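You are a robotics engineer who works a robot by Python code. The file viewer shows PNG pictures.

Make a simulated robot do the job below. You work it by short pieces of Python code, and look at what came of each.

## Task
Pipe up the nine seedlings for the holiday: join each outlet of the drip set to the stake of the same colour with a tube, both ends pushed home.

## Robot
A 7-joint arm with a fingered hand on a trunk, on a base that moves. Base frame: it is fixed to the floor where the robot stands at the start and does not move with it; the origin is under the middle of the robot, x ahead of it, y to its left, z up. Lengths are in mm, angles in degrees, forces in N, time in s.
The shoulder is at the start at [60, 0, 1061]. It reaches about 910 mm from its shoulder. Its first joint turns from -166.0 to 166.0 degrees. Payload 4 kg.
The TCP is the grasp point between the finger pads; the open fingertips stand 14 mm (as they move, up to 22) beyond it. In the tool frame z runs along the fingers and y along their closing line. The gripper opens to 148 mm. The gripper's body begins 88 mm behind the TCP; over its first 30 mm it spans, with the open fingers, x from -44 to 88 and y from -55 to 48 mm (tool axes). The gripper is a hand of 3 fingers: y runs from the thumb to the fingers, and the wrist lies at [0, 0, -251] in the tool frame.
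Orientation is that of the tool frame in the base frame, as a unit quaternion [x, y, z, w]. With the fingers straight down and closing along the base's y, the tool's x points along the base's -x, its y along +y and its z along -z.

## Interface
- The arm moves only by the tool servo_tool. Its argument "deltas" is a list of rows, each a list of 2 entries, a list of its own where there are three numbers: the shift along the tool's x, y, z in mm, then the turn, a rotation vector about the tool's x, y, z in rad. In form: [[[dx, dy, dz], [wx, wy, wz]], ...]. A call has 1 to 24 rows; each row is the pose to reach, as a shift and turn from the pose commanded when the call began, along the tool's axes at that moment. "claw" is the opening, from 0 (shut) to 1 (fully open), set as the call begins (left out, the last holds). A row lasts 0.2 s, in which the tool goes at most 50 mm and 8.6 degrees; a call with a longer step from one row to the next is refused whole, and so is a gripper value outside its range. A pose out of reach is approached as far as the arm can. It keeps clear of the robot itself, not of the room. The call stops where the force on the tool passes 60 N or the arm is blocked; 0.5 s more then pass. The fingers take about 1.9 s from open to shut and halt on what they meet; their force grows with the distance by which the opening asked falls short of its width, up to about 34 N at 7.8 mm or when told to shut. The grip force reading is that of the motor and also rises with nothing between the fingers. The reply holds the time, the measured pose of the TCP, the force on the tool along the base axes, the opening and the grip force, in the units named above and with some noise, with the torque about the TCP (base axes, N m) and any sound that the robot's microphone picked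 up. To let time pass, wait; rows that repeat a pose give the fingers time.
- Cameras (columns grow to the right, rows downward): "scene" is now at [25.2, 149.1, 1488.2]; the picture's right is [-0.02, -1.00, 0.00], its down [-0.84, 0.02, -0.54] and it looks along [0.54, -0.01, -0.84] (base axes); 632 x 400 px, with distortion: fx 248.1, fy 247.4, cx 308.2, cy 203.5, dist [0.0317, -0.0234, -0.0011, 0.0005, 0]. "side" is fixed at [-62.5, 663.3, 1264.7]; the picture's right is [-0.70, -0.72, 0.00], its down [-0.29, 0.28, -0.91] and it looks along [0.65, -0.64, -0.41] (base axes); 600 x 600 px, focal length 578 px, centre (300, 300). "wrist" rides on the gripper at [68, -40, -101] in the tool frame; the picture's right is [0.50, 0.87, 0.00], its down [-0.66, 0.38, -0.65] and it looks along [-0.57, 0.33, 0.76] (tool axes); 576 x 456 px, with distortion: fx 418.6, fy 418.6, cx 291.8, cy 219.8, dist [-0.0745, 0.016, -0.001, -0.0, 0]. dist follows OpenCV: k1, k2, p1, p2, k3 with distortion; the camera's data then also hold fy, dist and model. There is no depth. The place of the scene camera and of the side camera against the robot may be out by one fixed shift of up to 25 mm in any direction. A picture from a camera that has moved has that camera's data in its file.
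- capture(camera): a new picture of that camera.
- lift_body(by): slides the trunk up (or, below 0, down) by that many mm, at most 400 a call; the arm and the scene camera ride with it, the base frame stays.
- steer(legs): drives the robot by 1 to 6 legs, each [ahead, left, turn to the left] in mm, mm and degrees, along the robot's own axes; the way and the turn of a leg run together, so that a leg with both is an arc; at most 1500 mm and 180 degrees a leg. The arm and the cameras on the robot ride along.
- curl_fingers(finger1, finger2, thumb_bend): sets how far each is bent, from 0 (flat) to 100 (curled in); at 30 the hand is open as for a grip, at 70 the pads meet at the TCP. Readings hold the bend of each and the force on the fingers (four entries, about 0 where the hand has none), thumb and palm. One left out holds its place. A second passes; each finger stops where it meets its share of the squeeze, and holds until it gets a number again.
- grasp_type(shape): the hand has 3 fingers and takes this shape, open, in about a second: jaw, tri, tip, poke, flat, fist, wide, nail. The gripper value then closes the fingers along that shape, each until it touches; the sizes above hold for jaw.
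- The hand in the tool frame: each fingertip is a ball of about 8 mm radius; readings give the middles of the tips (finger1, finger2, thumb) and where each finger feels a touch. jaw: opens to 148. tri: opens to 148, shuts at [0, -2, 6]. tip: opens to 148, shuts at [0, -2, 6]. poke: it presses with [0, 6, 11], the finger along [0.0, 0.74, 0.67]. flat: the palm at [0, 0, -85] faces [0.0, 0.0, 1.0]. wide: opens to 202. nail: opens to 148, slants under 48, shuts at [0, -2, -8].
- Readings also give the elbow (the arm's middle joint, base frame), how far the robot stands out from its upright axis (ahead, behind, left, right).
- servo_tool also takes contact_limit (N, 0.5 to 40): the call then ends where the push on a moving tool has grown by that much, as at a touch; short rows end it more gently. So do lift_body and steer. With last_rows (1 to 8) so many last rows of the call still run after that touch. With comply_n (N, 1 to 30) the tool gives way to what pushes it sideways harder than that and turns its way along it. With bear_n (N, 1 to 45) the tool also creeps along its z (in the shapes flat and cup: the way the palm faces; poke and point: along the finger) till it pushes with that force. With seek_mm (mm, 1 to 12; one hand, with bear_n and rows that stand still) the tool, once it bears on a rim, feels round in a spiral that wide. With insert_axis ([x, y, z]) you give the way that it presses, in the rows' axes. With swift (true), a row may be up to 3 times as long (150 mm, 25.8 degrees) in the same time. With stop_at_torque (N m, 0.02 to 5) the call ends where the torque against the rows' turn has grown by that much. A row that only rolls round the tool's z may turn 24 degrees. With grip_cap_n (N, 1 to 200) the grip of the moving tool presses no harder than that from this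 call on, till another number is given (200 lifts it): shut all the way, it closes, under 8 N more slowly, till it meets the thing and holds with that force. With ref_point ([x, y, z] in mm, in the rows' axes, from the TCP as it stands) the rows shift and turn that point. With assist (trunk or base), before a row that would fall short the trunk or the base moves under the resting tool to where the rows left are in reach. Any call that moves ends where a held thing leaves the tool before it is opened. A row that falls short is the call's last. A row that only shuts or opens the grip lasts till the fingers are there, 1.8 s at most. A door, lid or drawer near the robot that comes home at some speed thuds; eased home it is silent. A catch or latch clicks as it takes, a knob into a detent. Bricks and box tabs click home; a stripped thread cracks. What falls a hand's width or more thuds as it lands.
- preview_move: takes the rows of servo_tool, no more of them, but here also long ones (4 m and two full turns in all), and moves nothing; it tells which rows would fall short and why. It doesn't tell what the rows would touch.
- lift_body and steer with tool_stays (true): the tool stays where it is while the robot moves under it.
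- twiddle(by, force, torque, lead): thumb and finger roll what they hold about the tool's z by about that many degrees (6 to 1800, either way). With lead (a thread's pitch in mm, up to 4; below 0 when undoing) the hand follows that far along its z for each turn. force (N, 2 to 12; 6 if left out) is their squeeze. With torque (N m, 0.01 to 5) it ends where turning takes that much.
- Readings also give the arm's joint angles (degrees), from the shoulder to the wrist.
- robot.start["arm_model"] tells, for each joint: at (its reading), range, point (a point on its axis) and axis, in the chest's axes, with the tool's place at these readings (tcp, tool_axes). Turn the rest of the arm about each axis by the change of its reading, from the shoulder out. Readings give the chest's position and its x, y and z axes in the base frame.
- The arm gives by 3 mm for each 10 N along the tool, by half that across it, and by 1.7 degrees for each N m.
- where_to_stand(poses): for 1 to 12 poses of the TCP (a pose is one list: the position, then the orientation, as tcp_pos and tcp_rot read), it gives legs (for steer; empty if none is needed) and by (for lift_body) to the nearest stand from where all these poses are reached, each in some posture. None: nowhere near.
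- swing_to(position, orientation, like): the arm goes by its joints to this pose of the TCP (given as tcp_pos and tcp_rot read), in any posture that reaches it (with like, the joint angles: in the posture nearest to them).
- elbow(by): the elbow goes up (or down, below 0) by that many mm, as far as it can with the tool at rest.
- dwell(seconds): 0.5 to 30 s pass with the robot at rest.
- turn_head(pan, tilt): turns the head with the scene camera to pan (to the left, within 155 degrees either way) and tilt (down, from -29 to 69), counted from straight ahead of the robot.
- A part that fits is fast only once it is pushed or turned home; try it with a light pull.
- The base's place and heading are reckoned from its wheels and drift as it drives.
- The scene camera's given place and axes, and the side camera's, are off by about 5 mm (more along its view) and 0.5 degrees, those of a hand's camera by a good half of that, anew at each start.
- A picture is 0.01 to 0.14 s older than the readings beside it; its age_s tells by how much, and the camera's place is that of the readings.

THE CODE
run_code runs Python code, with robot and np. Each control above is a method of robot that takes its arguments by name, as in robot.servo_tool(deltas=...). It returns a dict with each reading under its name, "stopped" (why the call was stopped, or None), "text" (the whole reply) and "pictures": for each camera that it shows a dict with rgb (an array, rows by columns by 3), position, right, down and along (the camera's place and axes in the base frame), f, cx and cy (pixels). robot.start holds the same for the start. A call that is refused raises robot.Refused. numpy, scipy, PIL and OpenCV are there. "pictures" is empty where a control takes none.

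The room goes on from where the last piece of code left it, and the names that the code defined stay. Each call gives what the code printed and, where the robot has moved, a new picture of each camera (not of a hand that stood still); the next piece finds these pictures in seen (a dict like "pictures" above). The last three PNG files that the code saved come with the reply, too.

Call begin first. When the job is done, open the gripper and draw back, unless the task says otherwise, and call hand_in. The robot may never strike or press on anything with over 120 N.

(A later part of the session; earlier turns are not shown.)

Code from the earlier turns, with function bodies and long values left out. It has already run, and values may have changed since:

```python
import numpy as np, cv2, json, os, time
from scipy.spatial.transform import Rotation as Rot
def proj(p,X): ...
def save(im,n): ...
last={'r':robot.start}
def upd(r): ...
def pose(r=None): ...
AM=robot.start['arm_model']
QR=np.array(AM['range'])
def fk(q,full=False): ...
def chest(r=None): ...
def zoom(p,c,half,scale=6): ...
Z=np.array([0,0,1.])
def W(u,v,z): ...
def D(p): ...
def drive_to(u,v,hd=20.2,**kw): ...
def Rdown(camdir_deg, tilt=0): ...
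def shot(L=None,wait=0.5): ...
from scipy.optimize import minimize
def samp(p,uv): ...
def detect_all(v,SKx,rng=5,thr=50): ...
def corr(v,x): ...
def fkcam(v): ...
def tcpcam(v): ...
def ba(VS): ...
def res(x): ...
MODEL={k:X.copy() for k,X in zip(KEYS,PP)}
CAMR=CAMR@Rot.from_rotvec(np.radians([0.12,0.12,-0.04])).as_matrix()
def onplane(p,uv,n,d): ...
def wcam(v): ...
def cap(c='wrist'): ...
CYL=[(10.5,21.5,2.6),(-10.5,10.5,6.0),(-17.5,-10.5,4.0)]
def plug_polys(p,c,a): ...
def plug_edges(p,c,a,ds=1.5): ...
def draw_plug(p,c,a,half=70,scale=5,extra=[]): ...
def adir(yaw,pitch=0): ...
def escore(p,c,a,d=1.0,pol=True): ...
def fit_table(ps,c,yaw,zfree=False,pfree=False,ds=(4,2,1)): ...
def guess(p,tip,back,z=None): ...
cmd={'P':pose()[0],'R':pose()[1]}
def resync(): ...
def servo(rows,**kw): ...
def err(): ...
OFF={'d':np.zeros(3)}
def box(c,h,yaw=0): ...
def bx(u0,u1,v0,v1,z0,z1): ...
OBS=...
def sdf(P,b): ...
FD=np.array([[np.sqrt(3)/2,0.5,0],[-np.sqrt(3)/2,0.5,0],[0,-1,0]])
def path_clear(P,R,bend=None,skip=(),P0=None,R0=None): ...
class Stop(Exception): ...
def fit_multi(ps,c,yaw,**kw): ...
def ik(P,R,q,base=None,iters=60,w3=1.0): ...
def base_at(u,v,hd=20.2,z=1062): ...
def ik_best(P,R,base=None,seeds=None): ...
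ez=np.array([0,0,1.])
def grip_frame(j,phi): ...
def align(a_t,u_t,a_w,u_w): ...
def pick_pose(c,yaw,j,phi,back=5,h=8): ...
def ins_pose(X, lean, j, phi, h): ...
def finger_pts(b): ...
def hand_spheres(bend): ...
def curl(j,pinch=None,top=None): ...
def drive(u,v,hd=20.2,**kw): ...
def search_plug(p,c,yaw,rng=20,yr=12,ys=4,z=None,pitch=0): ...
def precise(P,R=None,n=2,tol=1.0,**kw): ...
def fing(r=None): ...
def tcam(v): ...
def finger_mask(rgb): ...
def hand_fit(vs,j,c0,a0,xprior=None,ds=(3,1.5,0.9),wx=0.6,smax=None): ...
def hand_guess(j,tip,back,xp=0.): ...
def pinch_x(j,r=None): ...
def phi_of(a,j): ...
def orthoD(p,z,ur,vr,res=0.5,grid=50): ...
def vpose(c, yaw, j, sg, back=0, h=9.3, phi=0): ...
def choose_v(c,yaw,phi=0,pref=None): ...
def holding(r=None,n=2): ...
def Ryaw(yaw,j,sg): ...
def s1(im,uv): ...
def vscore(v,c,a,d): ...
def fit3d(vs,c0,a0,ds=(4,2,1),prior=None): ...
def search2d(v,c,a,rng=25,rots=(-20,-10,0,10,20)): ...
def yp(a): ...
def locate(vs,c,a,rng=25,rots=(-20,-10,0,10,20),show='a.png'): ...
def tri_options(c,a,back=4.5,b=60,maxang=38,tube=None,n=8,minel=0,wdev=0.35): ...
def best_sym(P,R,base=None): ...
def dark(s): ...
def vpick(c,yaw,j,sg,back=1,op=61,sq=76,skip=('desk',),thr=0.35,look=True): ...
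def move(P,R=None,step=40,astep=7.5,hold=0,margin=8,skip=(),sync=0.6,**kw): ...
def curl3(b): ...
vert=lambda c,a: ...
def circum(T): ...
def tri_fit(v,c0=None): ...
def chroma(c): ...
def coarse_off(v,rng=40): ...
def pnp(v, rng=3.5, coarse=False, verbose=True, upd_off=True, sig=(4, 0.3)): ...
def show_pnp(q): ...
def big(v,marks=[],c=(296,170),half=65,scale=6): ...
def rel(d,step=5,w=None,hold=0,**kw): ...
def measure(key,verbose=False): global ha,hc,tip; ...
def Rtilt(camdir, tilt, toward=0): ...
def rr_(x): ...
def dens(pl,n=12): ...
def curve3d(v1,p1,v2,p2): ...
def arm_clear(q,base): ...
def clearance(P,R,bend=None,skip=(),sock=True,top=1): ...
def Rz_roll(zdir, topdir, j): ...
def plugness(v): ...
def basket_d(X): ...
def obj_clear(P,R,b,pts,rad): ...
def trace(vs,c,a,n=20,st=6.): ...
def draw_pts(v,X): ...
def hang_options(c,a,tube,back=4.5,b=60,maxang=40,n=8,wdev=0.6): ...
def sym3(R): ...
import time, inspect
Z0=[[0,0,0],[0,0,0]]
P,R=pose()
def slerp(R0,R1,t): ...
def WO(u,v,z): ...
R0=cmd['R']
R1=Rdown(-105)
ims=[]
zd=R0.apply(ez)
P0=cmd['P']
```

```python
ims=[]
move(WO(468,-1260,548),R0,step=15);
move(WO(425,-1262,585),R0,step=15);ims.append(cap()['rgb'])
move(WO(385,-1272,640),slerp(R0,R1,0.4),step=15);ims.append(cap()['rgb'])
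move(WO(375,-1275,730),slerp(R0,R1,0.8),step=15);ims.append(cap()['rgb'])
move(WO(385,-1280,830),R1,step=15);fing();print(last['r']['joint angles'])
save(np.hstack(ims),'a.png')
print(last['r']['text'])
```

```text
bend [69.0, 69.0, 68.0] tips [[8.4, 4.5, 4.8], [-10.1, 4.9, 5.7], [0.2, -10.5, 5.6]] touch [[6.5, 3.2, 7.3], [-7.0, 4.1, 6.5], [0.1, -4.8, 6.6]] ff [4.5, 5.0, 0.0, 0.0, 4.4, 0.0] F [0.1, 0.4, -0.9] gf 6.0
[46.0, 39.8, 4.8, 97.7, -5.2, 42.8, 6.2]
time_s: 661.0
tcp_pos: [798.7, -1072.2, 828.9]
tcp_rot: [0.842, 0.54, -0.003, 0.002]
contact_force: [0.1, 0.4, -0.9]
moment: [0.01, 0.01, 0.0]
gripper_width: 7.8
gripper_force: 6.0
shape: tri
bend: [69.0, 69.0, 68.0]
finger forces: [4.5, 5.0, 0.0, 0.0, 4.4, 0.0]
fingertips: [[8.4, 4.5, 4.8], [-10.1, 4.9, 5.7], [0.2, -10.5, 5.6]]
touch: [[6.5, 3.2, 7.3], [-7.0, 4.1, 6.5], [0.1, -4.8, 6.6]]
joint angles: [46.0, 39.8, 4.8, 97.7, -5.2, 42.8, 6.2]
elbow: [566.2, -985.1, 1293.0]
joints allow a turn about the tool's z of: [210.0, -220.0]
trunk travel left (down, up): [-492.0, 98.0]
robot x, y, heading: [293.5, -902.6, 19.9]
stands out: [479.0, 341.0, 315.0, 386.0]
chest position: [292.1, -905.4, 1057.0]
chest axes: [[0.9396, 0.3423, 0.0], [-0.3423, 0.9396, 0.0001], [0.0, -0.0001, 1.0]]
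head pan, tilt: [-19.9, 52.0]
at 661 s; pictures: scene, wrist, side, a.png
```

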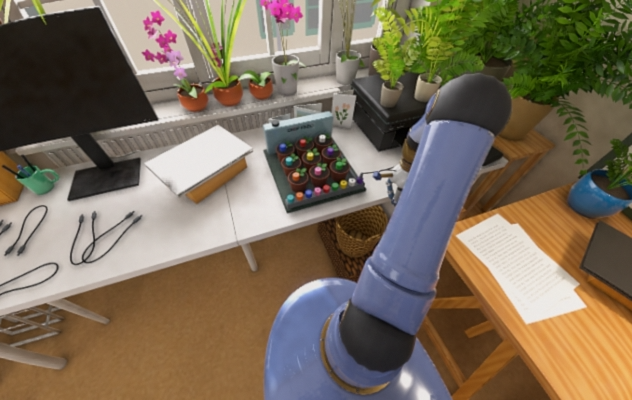

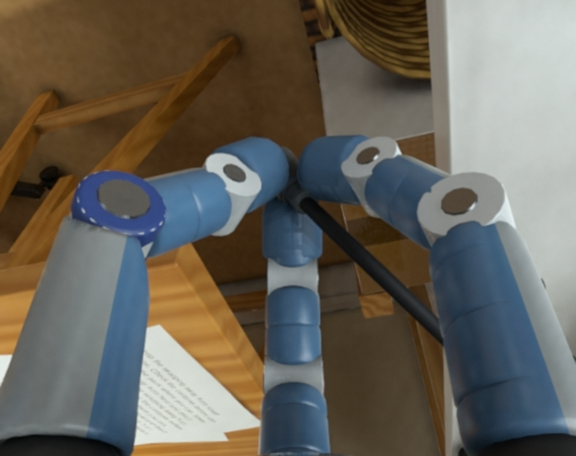

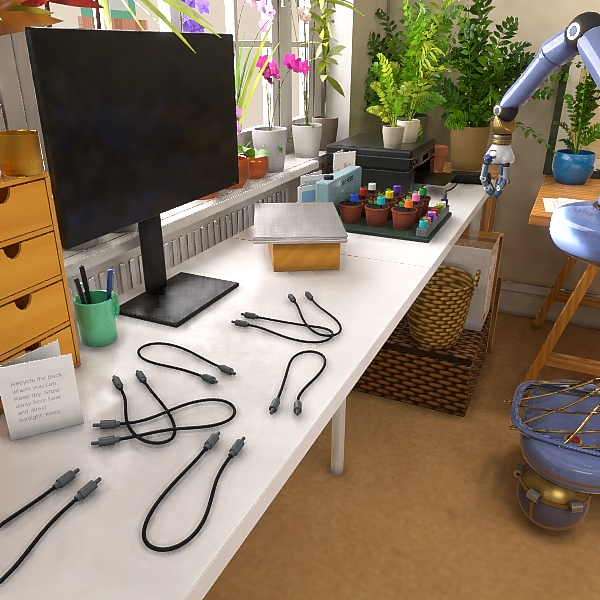

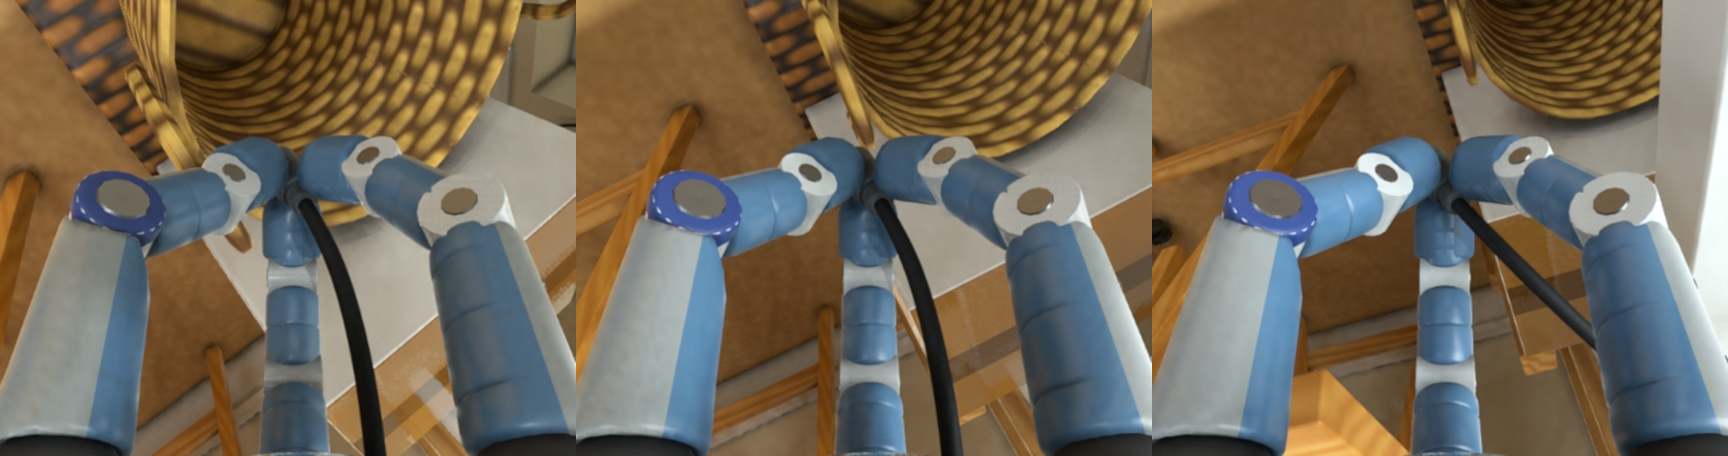

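```python
s1_=cap('scene');s2_=cap('side')
save(np.hstack([zoom(s1_,(360,170),70,6),zoom(s2_,(460,190),70,6)]),'a.png')
v=cap();save(big(v,half=50,scale=8),'b.png')
```

```text
at 662 s; pictures: a.png, b.png
```

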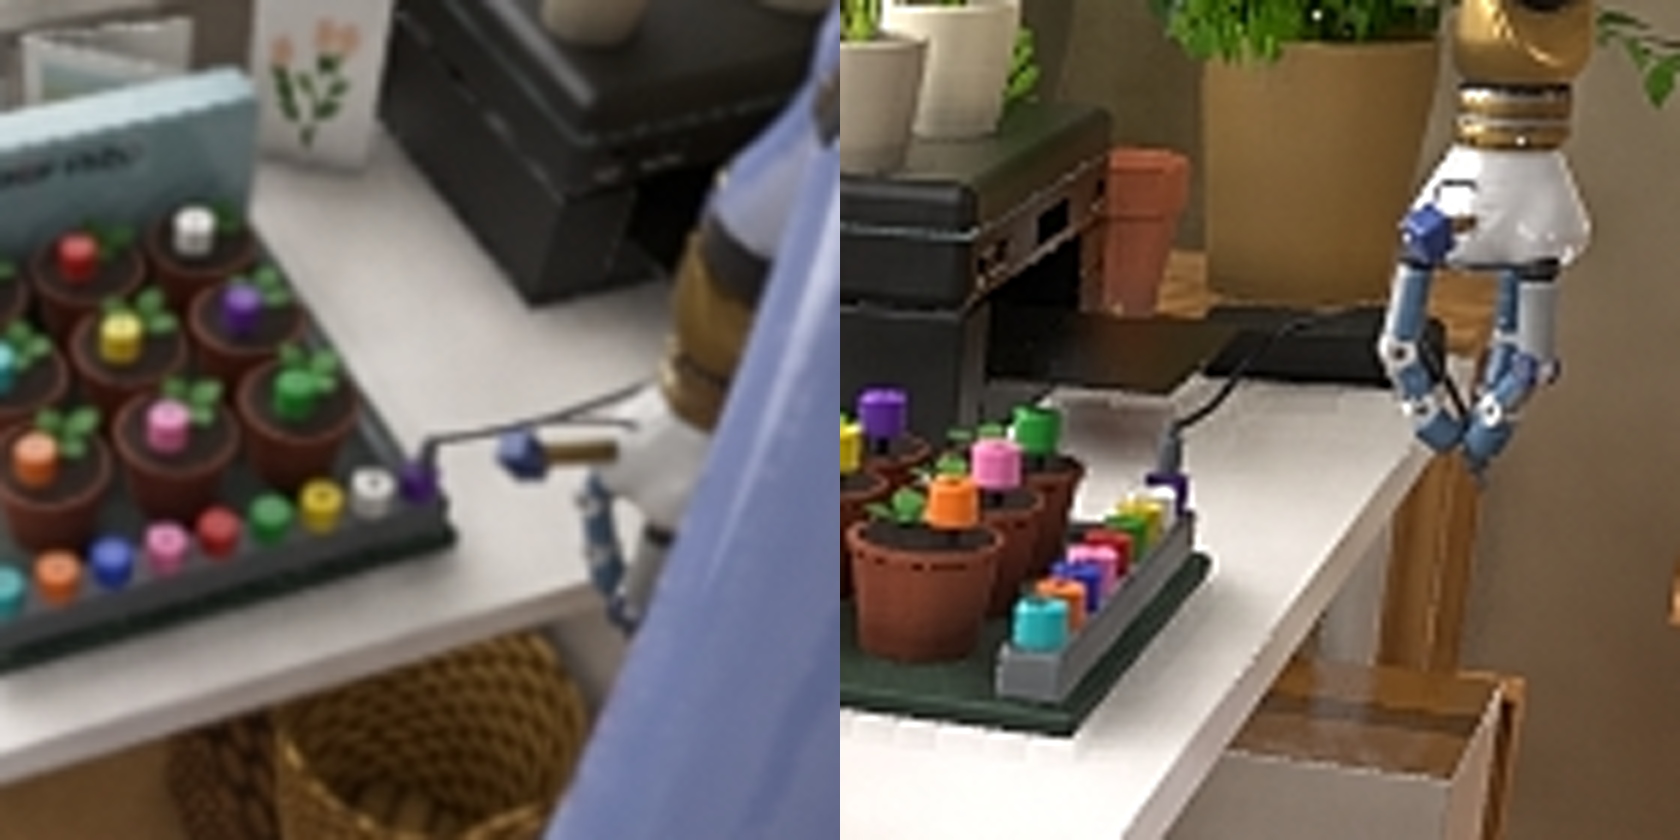

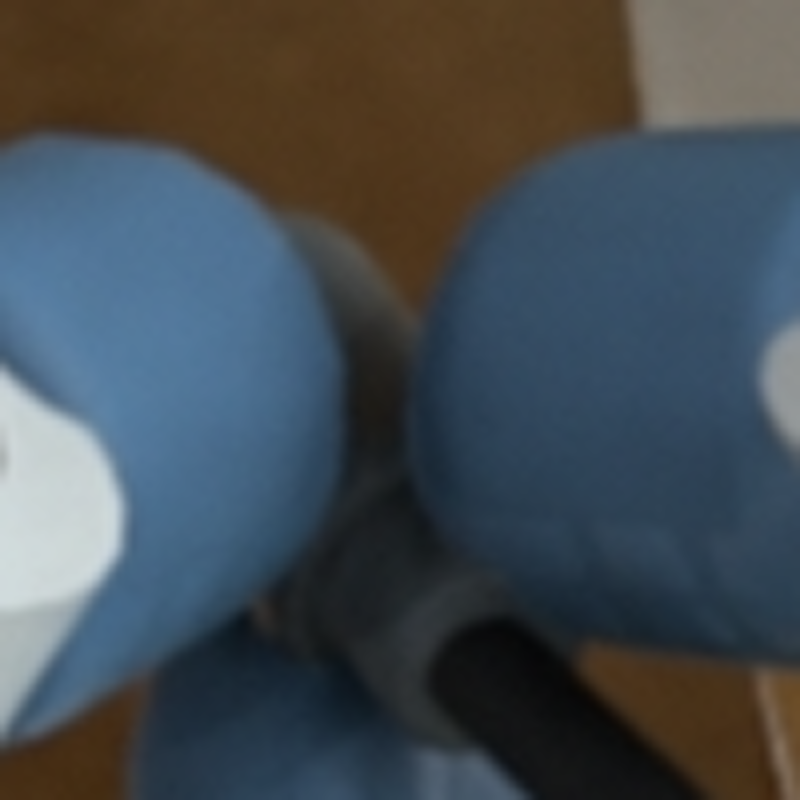

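```python
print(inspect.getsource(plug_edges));print(CYL);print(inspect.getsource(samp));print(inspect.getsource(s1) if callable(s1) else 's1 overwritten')
def fmask2(rgb):
    f=cv2.GaussianBlur(rgb.astype('f4'),(0,0),0.7);r,g,b=f[...,0],f[...,1],f[...,2]
    m=((b-r)>0.36*b+2)&(b>g)&(g>r)
    return cv2.morphologyEx(m.astype('u1'),cv2.MORPH_OPEN,np.ones((3,3),'u1'))
m=fmask2(v['rgb']);o=dict(v);o['rgb']=np.clip(v['rgb'].astype('f4')*2,0,255).astype('u1');im1=big(o,half=50,scale=8);o['rgb']=o['rgb'].copy();o['rgb'][m>0]=(255,255,0)
save(np.hstack([im1,big(o,half=50,scale=8)]),'b.png')
```

```text
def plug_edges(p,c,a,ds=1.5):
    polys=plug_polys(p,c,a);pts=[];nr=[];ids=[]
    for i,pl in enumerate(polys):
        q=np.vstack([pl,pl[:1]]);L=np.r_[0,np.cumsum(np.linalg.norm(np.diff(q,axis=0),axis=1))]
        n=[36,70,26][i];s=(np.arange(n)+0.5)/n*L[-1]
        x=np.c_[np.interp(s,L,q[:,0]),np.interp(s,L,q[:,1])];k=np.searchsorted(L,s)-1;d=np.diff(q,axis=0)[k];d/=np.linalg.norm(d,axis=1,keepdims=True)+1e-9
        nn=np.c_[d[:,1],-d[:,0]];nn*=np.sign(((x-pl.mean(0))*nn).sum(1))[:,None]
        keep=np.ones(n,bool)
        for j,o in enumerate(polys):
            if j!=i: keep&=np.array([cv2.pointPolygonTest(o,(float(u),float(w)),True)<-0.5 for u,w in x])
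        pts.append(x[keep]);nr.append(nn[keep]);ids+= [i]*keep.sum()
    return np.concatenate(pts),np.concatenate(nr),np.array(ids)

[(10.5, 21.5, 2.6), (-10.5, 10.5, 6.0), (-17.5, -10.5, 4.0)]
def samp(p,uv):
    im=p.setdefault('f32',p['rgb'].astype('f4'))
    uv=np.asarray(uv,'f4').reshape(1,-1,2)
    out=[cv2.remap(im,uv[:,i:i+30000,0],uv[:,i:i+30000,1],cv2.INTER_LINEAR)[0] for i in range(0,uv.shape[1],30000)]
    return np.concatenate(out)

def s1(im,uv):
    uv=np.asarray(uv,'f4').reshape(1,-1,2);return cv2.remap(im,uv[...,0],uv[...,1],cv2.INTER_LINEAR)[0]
at 662 s; pictures: b.png
```

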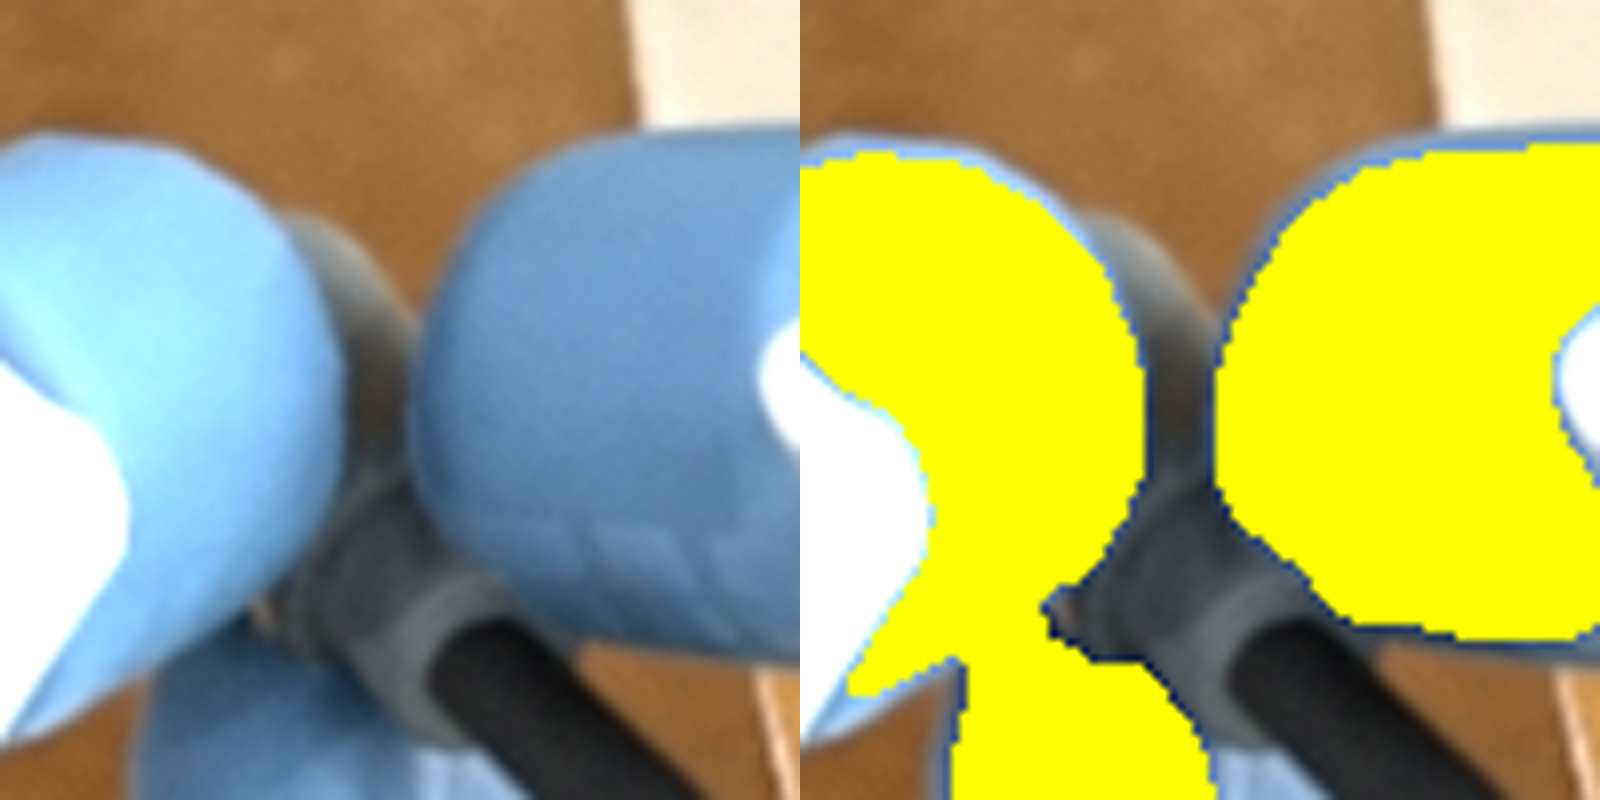

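```python
def hprep(v):
    q=tcam(v);f=cv2.GaussianBlur(v['rgb'].astype('f4'),(0,0),0.6);r,g,b=f[...,0],f[...,1],f[...,2]
    q['f32']=f;bl=(b-r)/(b+6)
    q['blue']=(1/(1+np.exp(-(bl-0.33)/0.03))).astype('f4')
    m=fmask2(v['rgb']);T=np.array(v['state']['fingertips'])
    # region of the two near fingers
    near=np.zeros(m.shape,'u1')
    for i in (0,2):
        pts=[T[i]+(FD[i]*[1,1,0]*0.5-ez*0.85)*t for t in np.linspace(-0.5,22,12)]
        for p in pts:
            cv2.circle(near,tuple(np.round(proj(q,p)).astype(int).tolist()),int(418.6*8.6/np.linalg.norm(p-q['position'])),1,-1)
    q['occ']=cv2.GaussianBlur(cv2.dilate(m*near,np.ones((3,3),'u1')).astype('f4'),(0,0),0.7)
    q['lum']=f.mean(2);return q
def ring(q,c,a,s,r,n=24):
    e1=np.cross(a,[0.3,0.5,0.1]);e1/=np.linalg.norm(e1);e2=np.cross(a,e1);t=np.linspace(0,2*np.pi,n,endpoint=False)
    d=np.cos(t)[:,None]*e1+np.sin(t)[:,None]*e2;x=proj(q,c+a*s+r*d);x2=proj(q,c+a*s+(r+0.2)*d);nn=x2-x
    return x,nn/np.linalg.norm(nn,axis=1,keepdims=True)
def hscore(q,c,a,d):
    x,n,i=plug_edges(q,c,a);pl=plugness(q)
    vis=1-np.maximum(s1(q['occ'],x+n*1.0),s1(q['occ'],x-n*1.0))
    g=np.tanh(np.linalg.norm(samp(q,x+n*d)-samp(q,x-n*d),axis=1)/1.7/14)
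    pi=s1(pl,x-n*1.5)*(1-s1(q['blue'],x-n*1.5));po=s1(pl,x+n*1.5)*(1-s1(q['blue'],x+n*1.5))
    sc=(vis*(g*(0.3+0.7*pi)+0.5*(pi-po)-0.45)).sum()/60
    xr,nr=ring(q,c,a,-17.5,2.0);up=proj(q,c)-proj(q,c-a*17.5);up/=np.linalg.norm(up);w=np.clip(nr@up+0.45,0,0.6)
    lo,li=s1(q['lum'],xr+nr*d),s1(q['lum'],xr-nr*d)
    return sc+0.5*(w*np.tanh((lo-li)/(lo+li+5)*2.5)).sum()/w.sum()
def hfit(v,c0=None,a0=None,show=None):
    q=hprep(v);T=np.array(v['state']['fingertips']);cc,rr=circum(T);zt=T[:,2].mean()
    if np.linalg.norm(cc)<2.0: cc=cc*0.5
    best=None
    starts=[(c0,a0)] if c0 is not None else [(np.r_[cc,zt]+aa*dz,aa) for dz in (2,5.5) for aa in (ez,np.array([-0.17,-0.3,0.94]),np.array([0.35,0,0.94]))]
    for cs,as_ in starts:
        as_=as_/np.linalg.norm(as_);e1=np.cross(as_,[0,1,0]);e1/=np.linalg.norm(e1);e2=np.cross(as_,e1)
        def un(y):
            a=as_+np.radians(3*y[3])*e1+np.radians(3*y[4])*e2;return cs+y[0]*e1+y[1]*e2+y[2]*as_,a/np.linalg.norm(a)
        y=np.zeros(5)
        for d in (3,1.5,1):
            def f(y):
                c,a=un(y);p=c+a*(zt-c[2])/a[2];return -hscore(q,c,a,d)+0.02*(np.linalg.norm(p[:2]-cc)/0.7)**2
            for rep in range(2):
                s=minimize(f,y,method='Nelder-Mead',options=dict(initial_simplex=np.vstack([y,y+np.eye(5)*d*0.45*(1-2*rep)]),xatol=0.05,fatol=5e-4));y=s.x
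        c,a=un(y)
        if best is None or -s.fun>best[2]: best=(c,a,-s.fun)
    if show:
        o=dict(q);o['rgb']=np.clip(v['rgb'].astype('f4')*1.7,0,255).astype('u1');save(draw_plug(o,best[0],best[1],55,6,extra=[best[0]-17.5*best[1],best[0]+21.5*best[1]]),show)
    return best
t0=time.time();hc,ha,s=hfit(v,show='b.png');print(hc,ha,s,hc+21.5*ha,time.time()-t0)
for k in range(2):
    f=hfit(cap(),hc+np.random.randn(3)*0.7,ha+np.random.randn(3)*0.04);print(f,f[0]+21.5*f[1])
```

```text
code105:4: RuntimeWarning: overflow encountered in exp
  q['blue']=(1/(1+np.exp(-(bl-0.33)/0.03))).astype('f4')
[-1.8  -2.07 14.28] [-0.23 -0.27  0.94] 0.3031741144795843 [-6.66 -7.93 34.39] 29.4844970703125
(array([-1.7 , -2.02, 14.03]), array([-0.23, -0.26,  0.94]), np.float64(0.297475758187189)) [-6.63 -7.62 34.19]
(array([-1.74, -2.04, 14.12]), array([-0.23, -0.26,  0.94]), np.float64(0.31180886824424886)) [-6.62 -7.66 34.29]
at 662 s; pictures: b.png
```

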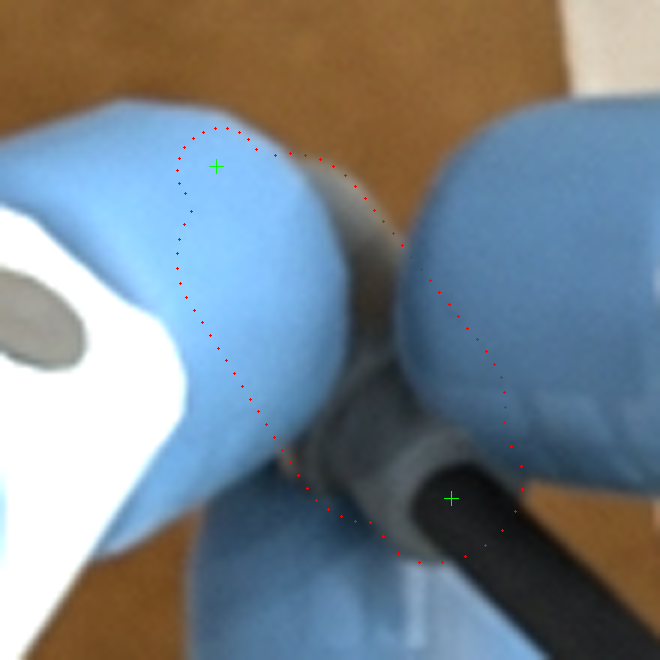

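```python
print(robot.start['stands out'],OBS['wicker'],OBS['cardbox'],OBS['trestle'],OBS['desk'])
p_,Rm_,pts_,axs_=fk(last['r']['joint angles'],True);print(np.round(pts_),np.linalg.norm(pts_[3]-pts_[1]),np.linalg.norm(pts_[5]-pts_[3]))
upd(robot.turn_head(pan=-10,tilt=69));s1_=cap('scene');upd(robot.turn_head(pan=-20,tilt=52))
s2_=cap('side')
save(cv2.resize(s1_['rgb'],None,fx=2,fy=2,interpolation=cv2.INTER_CUBIC),'a.png')
save(zoom(s2_,(480,400),150,3),'b.png')
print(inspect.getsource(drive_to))
```

```text
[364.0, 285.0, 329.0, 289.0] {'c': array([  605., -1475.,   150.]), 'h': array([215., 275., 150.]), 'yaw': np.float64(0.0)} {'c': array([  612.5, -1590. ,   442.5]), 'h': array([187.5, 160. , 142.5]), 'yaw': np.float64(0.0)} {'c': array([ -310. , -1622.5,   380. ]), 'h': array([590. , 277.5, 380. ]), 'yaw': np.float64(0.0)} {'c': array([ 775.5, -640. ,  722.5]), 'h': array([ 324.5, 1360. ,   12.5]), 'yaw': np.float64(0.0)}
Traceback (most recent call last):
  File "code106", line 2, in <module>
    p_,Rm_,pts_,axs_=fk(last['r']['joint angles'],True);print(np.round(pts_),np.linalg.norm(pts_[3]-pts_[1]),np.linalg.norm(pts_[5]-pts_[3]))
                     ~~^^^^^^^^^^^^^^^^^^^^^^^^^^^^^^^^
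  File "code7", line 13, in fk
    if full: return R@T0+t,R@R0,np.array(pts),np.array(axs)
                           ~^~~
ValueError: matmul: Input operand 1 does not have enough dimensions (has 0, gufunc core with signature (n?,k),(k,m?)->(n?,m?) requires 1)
at 662 s; pictures: none, as the robot has not moved
```

```python
print({k:(AM[k] if k!='joints' else '') for k in AM} if isinstance(AM,dict) else AM)
for cand in (np.array(AM['tool_axes'],float).T,np.array(AM['tool_axes'],float)):
    R0=cand;p_,Rm_=fk(last['r']['joint angles'])[:2];cp,Rc_=chest()
    e=np.degrees((Rot.from_matrix(Rc_@Rm_)*pose()[1].inv()).magnitude());print(cp+Rc_@p_-pose()[0],e)
    if e<3: break
p_,Rm_,pts_,axs_=fk(last['r']['joint angles'],True);print(np.round(pts_),np.linalg.norm(pts_[3]-pts_[1]),np.linalg.norm(pts_[5]-pts_[3]))
upd(robot.turn_head(pan=-10,tilt=69));s1_=cap('scene');upd(robot.turn_head(pan=-20,tilt=52))
s2_=cap('side')
save(cv2.resize(s1_['rgb'],None,fx=2,fy=2,interpolation=cv2.INTER_CUBIC),'a.png')
save(zoom(s2_,(480,400),150,3),'b.png')
```

```text
{'at': [8.88, -5.76, -31.09, 128.6, -3.57, 56.39, -127.86], 'range': [[-164.0, 164.0], [-84.0, 118.0], [-147.0, 147.0], [2.0, 147.0], [-164.0, 164.0], [-115.0, 115.0], [-172.0, 172.0]], 'point': [[60.0, 0.0, -161.7], [60.0, 0.0, 0.2], [50.0, 1.5, 100.7], [54.5, -18.3, 338.2], [137.1, -85.3, 311.3], [281.7, -197.7, 189.6], [281.7, -197.7, 119.6]], 'axis': [[0.0, 0.0, -1.0], [0.1543, 0.988, 0.0], [-0.0991, 0.0154, 0.995], [0.6397, 0.7669, 0.0518], [0.6575, -0.5111, -0.5536], [0.6136, 0.7896, -0.0001], [-0.0001, 0.0, -1.0]], 'slides': [False, False, False, False, False, False, False], 'tcp': [281.6, -197.7, -61.1], 'tool_axes': [[-1.0, 0.0, 0.0001], [0.0, 1.0, 0.0], [-0.0001, 0.0, -1.0]]}
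[ 0.3  -1.82 -0.1 ] 0.15430007789966813
[[  60.    0. -162.]
 [  60.    0.    0.]
 [ 105.  -47.   78.]
 [ 231. -173.  235.]
 [ 305. -236.  184.]
 [ 421. -330.   22.]
 [ 420. -330.  -48.]] 338.53653538292656 325.4015190504525
at 664 s; pictures: scene, wrist, side, a.png, b.png
```

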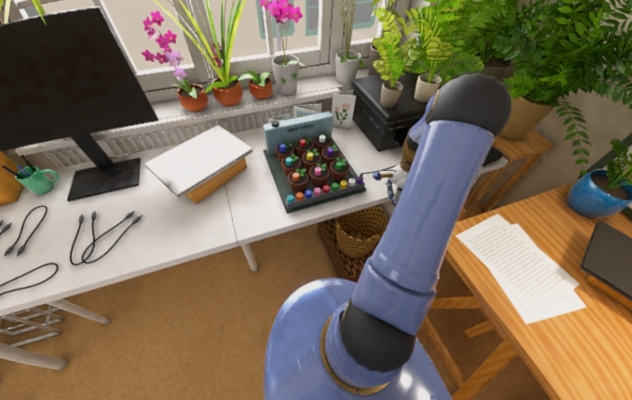

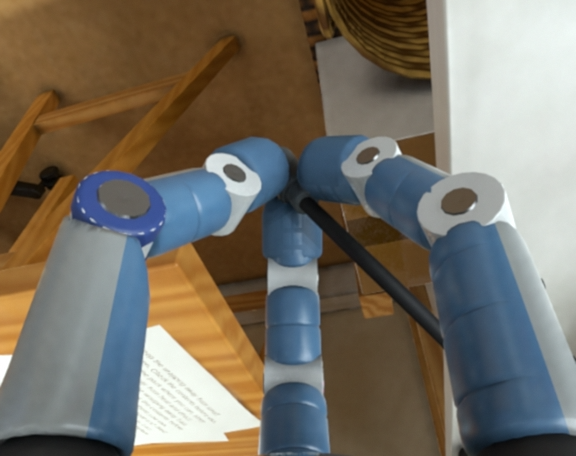

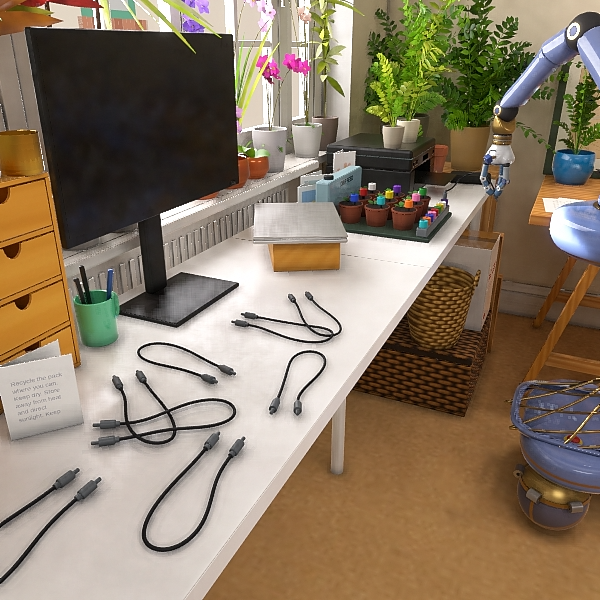

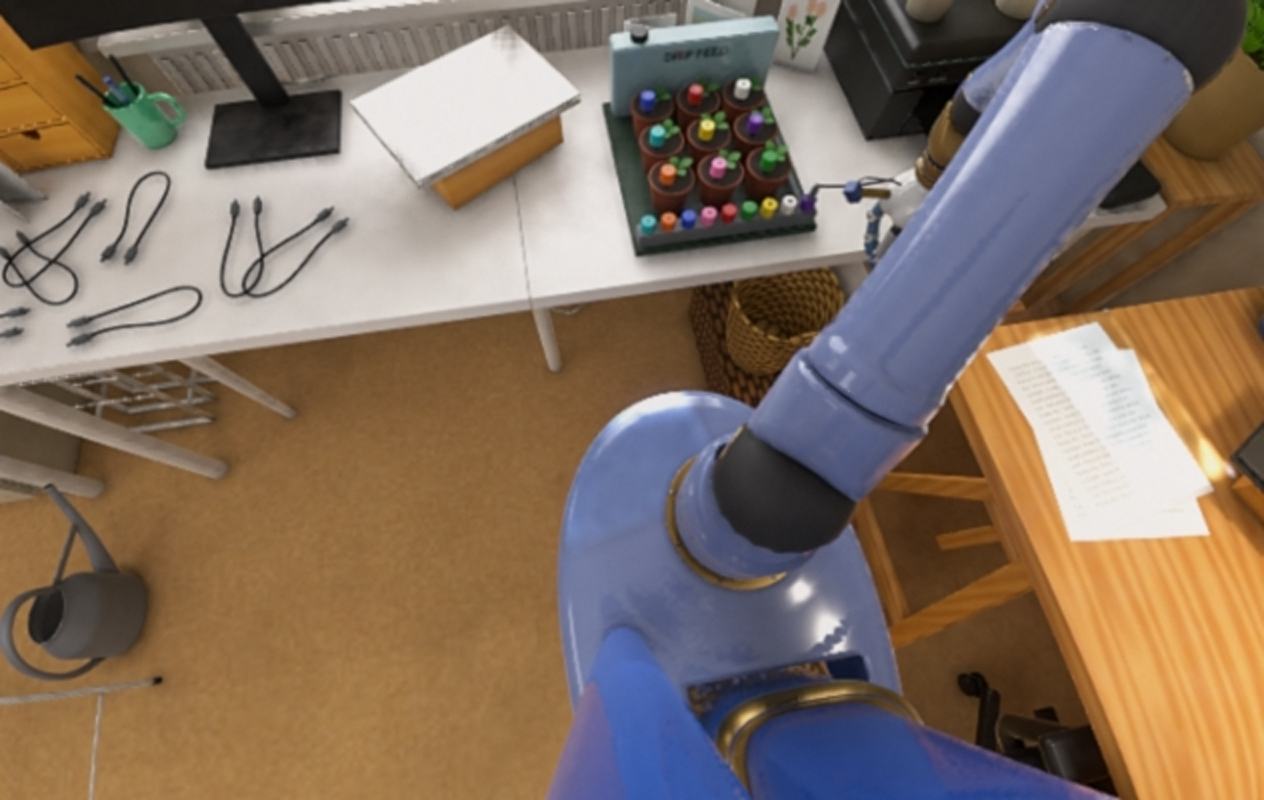

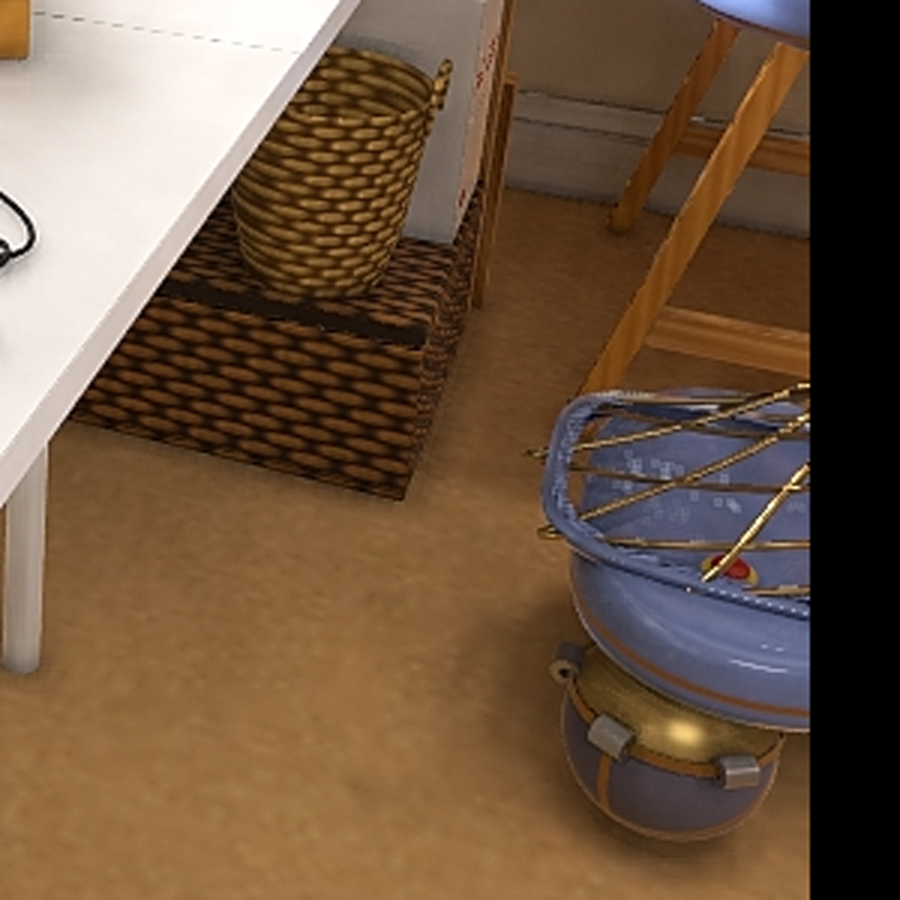

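```python
def Rplug(camdir,a):
    # orientation with in-hand axis a pointing straight down
    R=Rdown(camdir);w=R.apply(a/np.linalg.norm(a));ax=np.cross(w,-Z);n=np.linalg.norm(ax)
    return (Rot.from_rotvec(ax/max(n,1e-9)*np.arcsin(min(1,n))))*R
def look2(name='a.png',cs=(330,170),h=75):
    s1_=cap('scene');s2_=cap('side');c=proj(s1_,WO(620,-1100,860))
    save(np.hstack([zoom(s1_,c,100,4),zoom(s2_,(410,180),80,5)]),name)
for cd in (15,35,50):
    Rr=Rplug(cd,ha);Pp=MODEL['s_purple']+OFF['d']-Rr.apply(hc+10.5*ha)
    print(cd,clearance(Pp,Rr,[68]*3,top=2),ik_best(Pp,Rr,base_at(140,-890,20.2,1085))[:1])
move(WO(450,-1330,890),Rdown(-65),step=20,astep=5)
drive(60,-890,tool_stays=True);drive(135,-890,tool_stays=True);fing();print(last['r']['joint angles'],D(pose()[0]))
look2()
```

```text
15 [(7.9, 's_purple', 'f2_2'), (33.7, 'pots', 'f2_2')] [(33.0, array([  38.,   63.,    7.,   52.,    4.,   82., -110.]))]
35 [(7.9, 's_purple', 'f2_2'), (33.7, 'pots', 'f2_2')] [(27.0, array([  36.,   67.,    9.,   46.,   -3.,   88., -125.]))]
50 [(7.9, 's_purple', 'f2_2'), (33.7, 'pots', 'f2_2')] [(25.0, array([  35.,   68.,   12.,   44.,  -10.,   90., -136.]))]
base [  54.74 -892.07] 20.0 None
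base [ 132.75 -892.32] 20.0 None
  bend [69.0, 69.0, 68.0] tips [[8.4, 4.5, 4.8], [-10.1, 4.9, 5.7], [0.2, -10.5, 5.6]] touch [[6.4, 2.9, 6.9], [-7.0, 4.2, 6.2], [-0.8, -4.2, 6.9]] ff [4.4, 5.0, 0.0, 0.0, 4.2, 0.0] F [0.0, 0.9, -0.9] gf 5.7
[70.0, 36.7, 13.3, 91.3, -9.6, 53.4, -48.6] [  439.56 -1332.97   890.6 ]
at 672 s; pictures: scene, wrist, side, a.png
```

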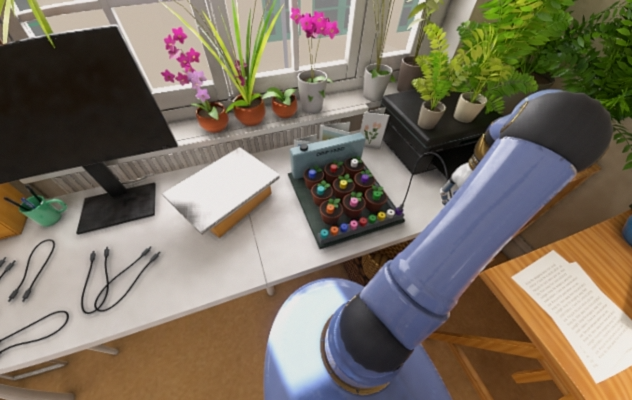

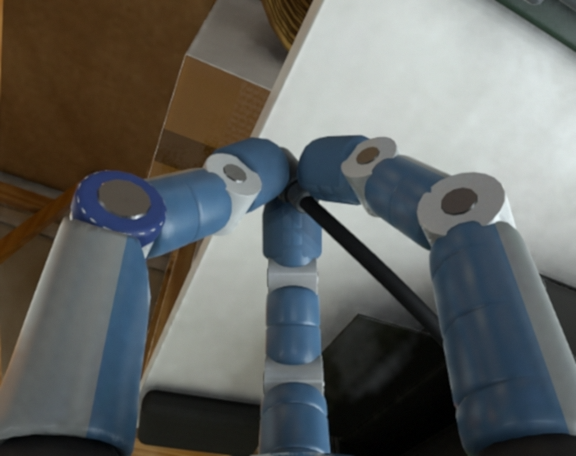

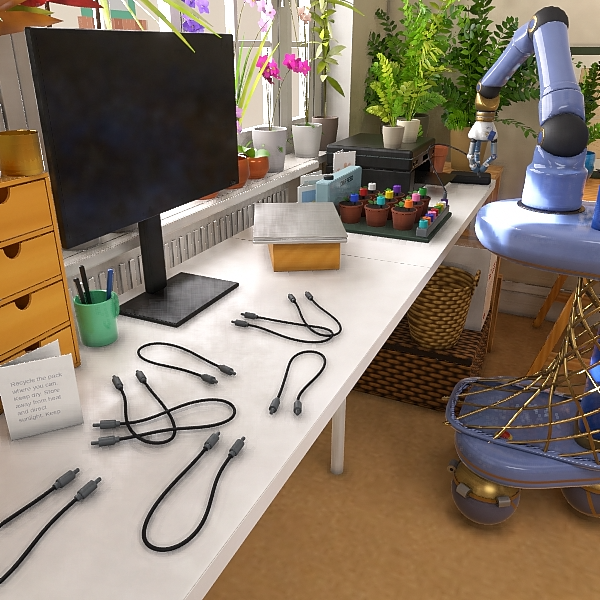

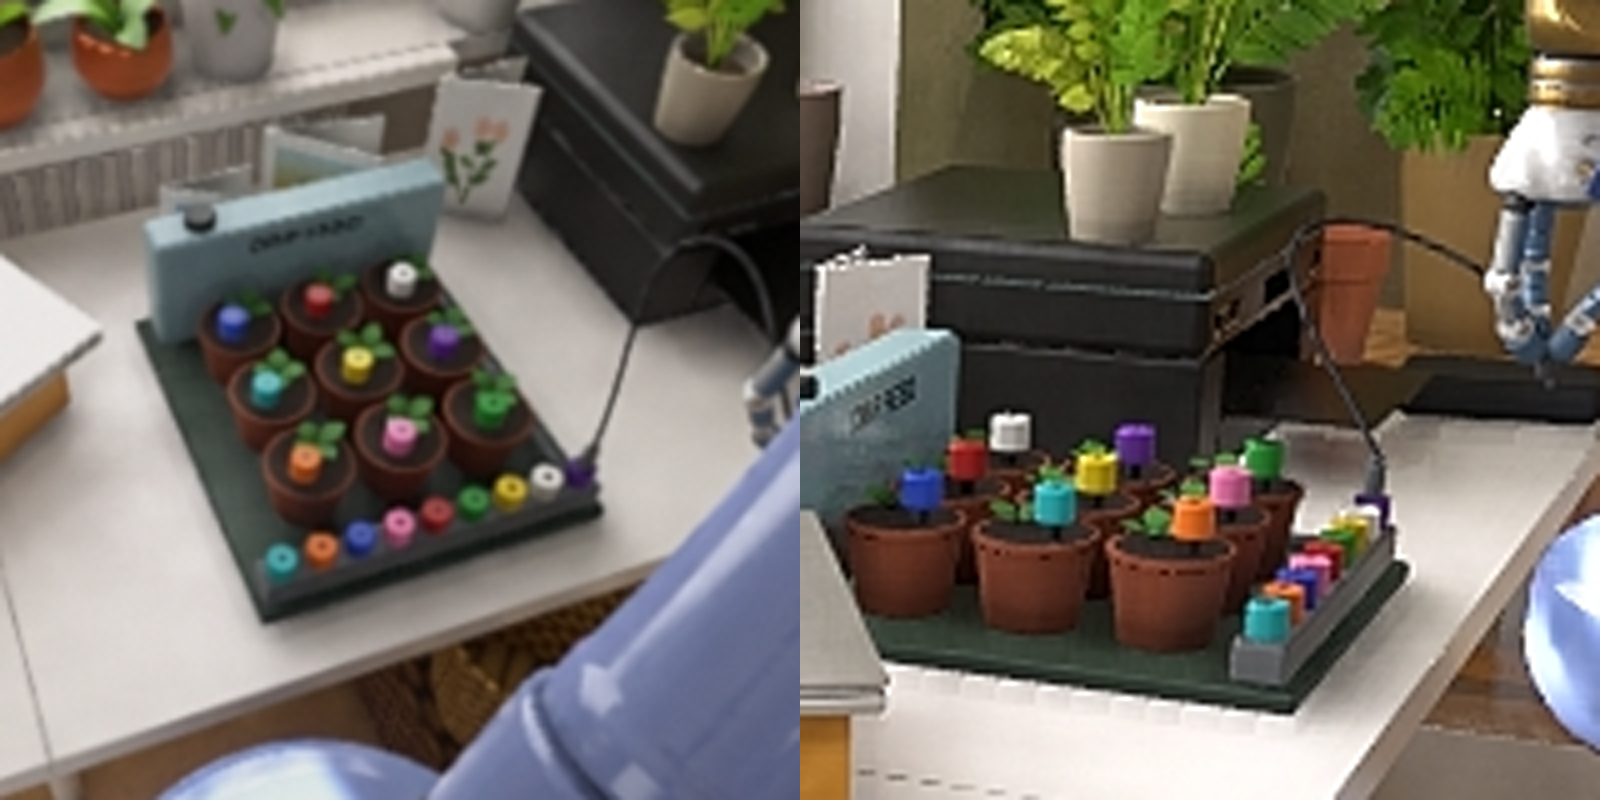

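```python
ims=[]
move(WO(560,-1325,905),Rdown(-25),step=20,astep=5);ims.append(cap()['rgb'])
Rr=Rplug(15,ha)
move(WO(650,-1255,910),slerp(Rdown(15),Rr,0.5),step=20,astep=5);ims.append(cap()['rgb'])
Rr=Rplug(40,ha);key='s_purple'
move(MODEL[key]+OFF['d']+Z*35-Rr.apply(hc+21.5*ha),Rr,step=15,astep=5);fing();print(last['r']['joint angles'])
v=shot();q,n=pnp(v,coarse=True)
save(np.hstack(ims),'b.png');look2()
```

```text
bend [69.0, 69.0, 68.0] tips [[8.4, 4.5, 4.8], [-8.3, 4.6, 5.9], [0.2, -10.5, 5.6]] touch [[5.6, 3.2, 5.9], [-7.2, 4.0, 6.3], [-0.7, -4.3, 6.7]] ff [4.6, 4.9, 0.0, 0.0, 3.9, 0.0] F [0.4, 0.5, 0.0] gf 6.1
[40.6, 67.3, 32.6, 35.6, -23.5, 101.8, -122.1]
coarse [-7.52 -3.77  0.  ] 6.1
pnp n 7 inl 6 med 0.17 dx [ 1.56 -0.76  0.5 ] [-0.06 -0.04  0.27]
at 679 s; pictures: scene, wrist, side, b.png, a.png
```

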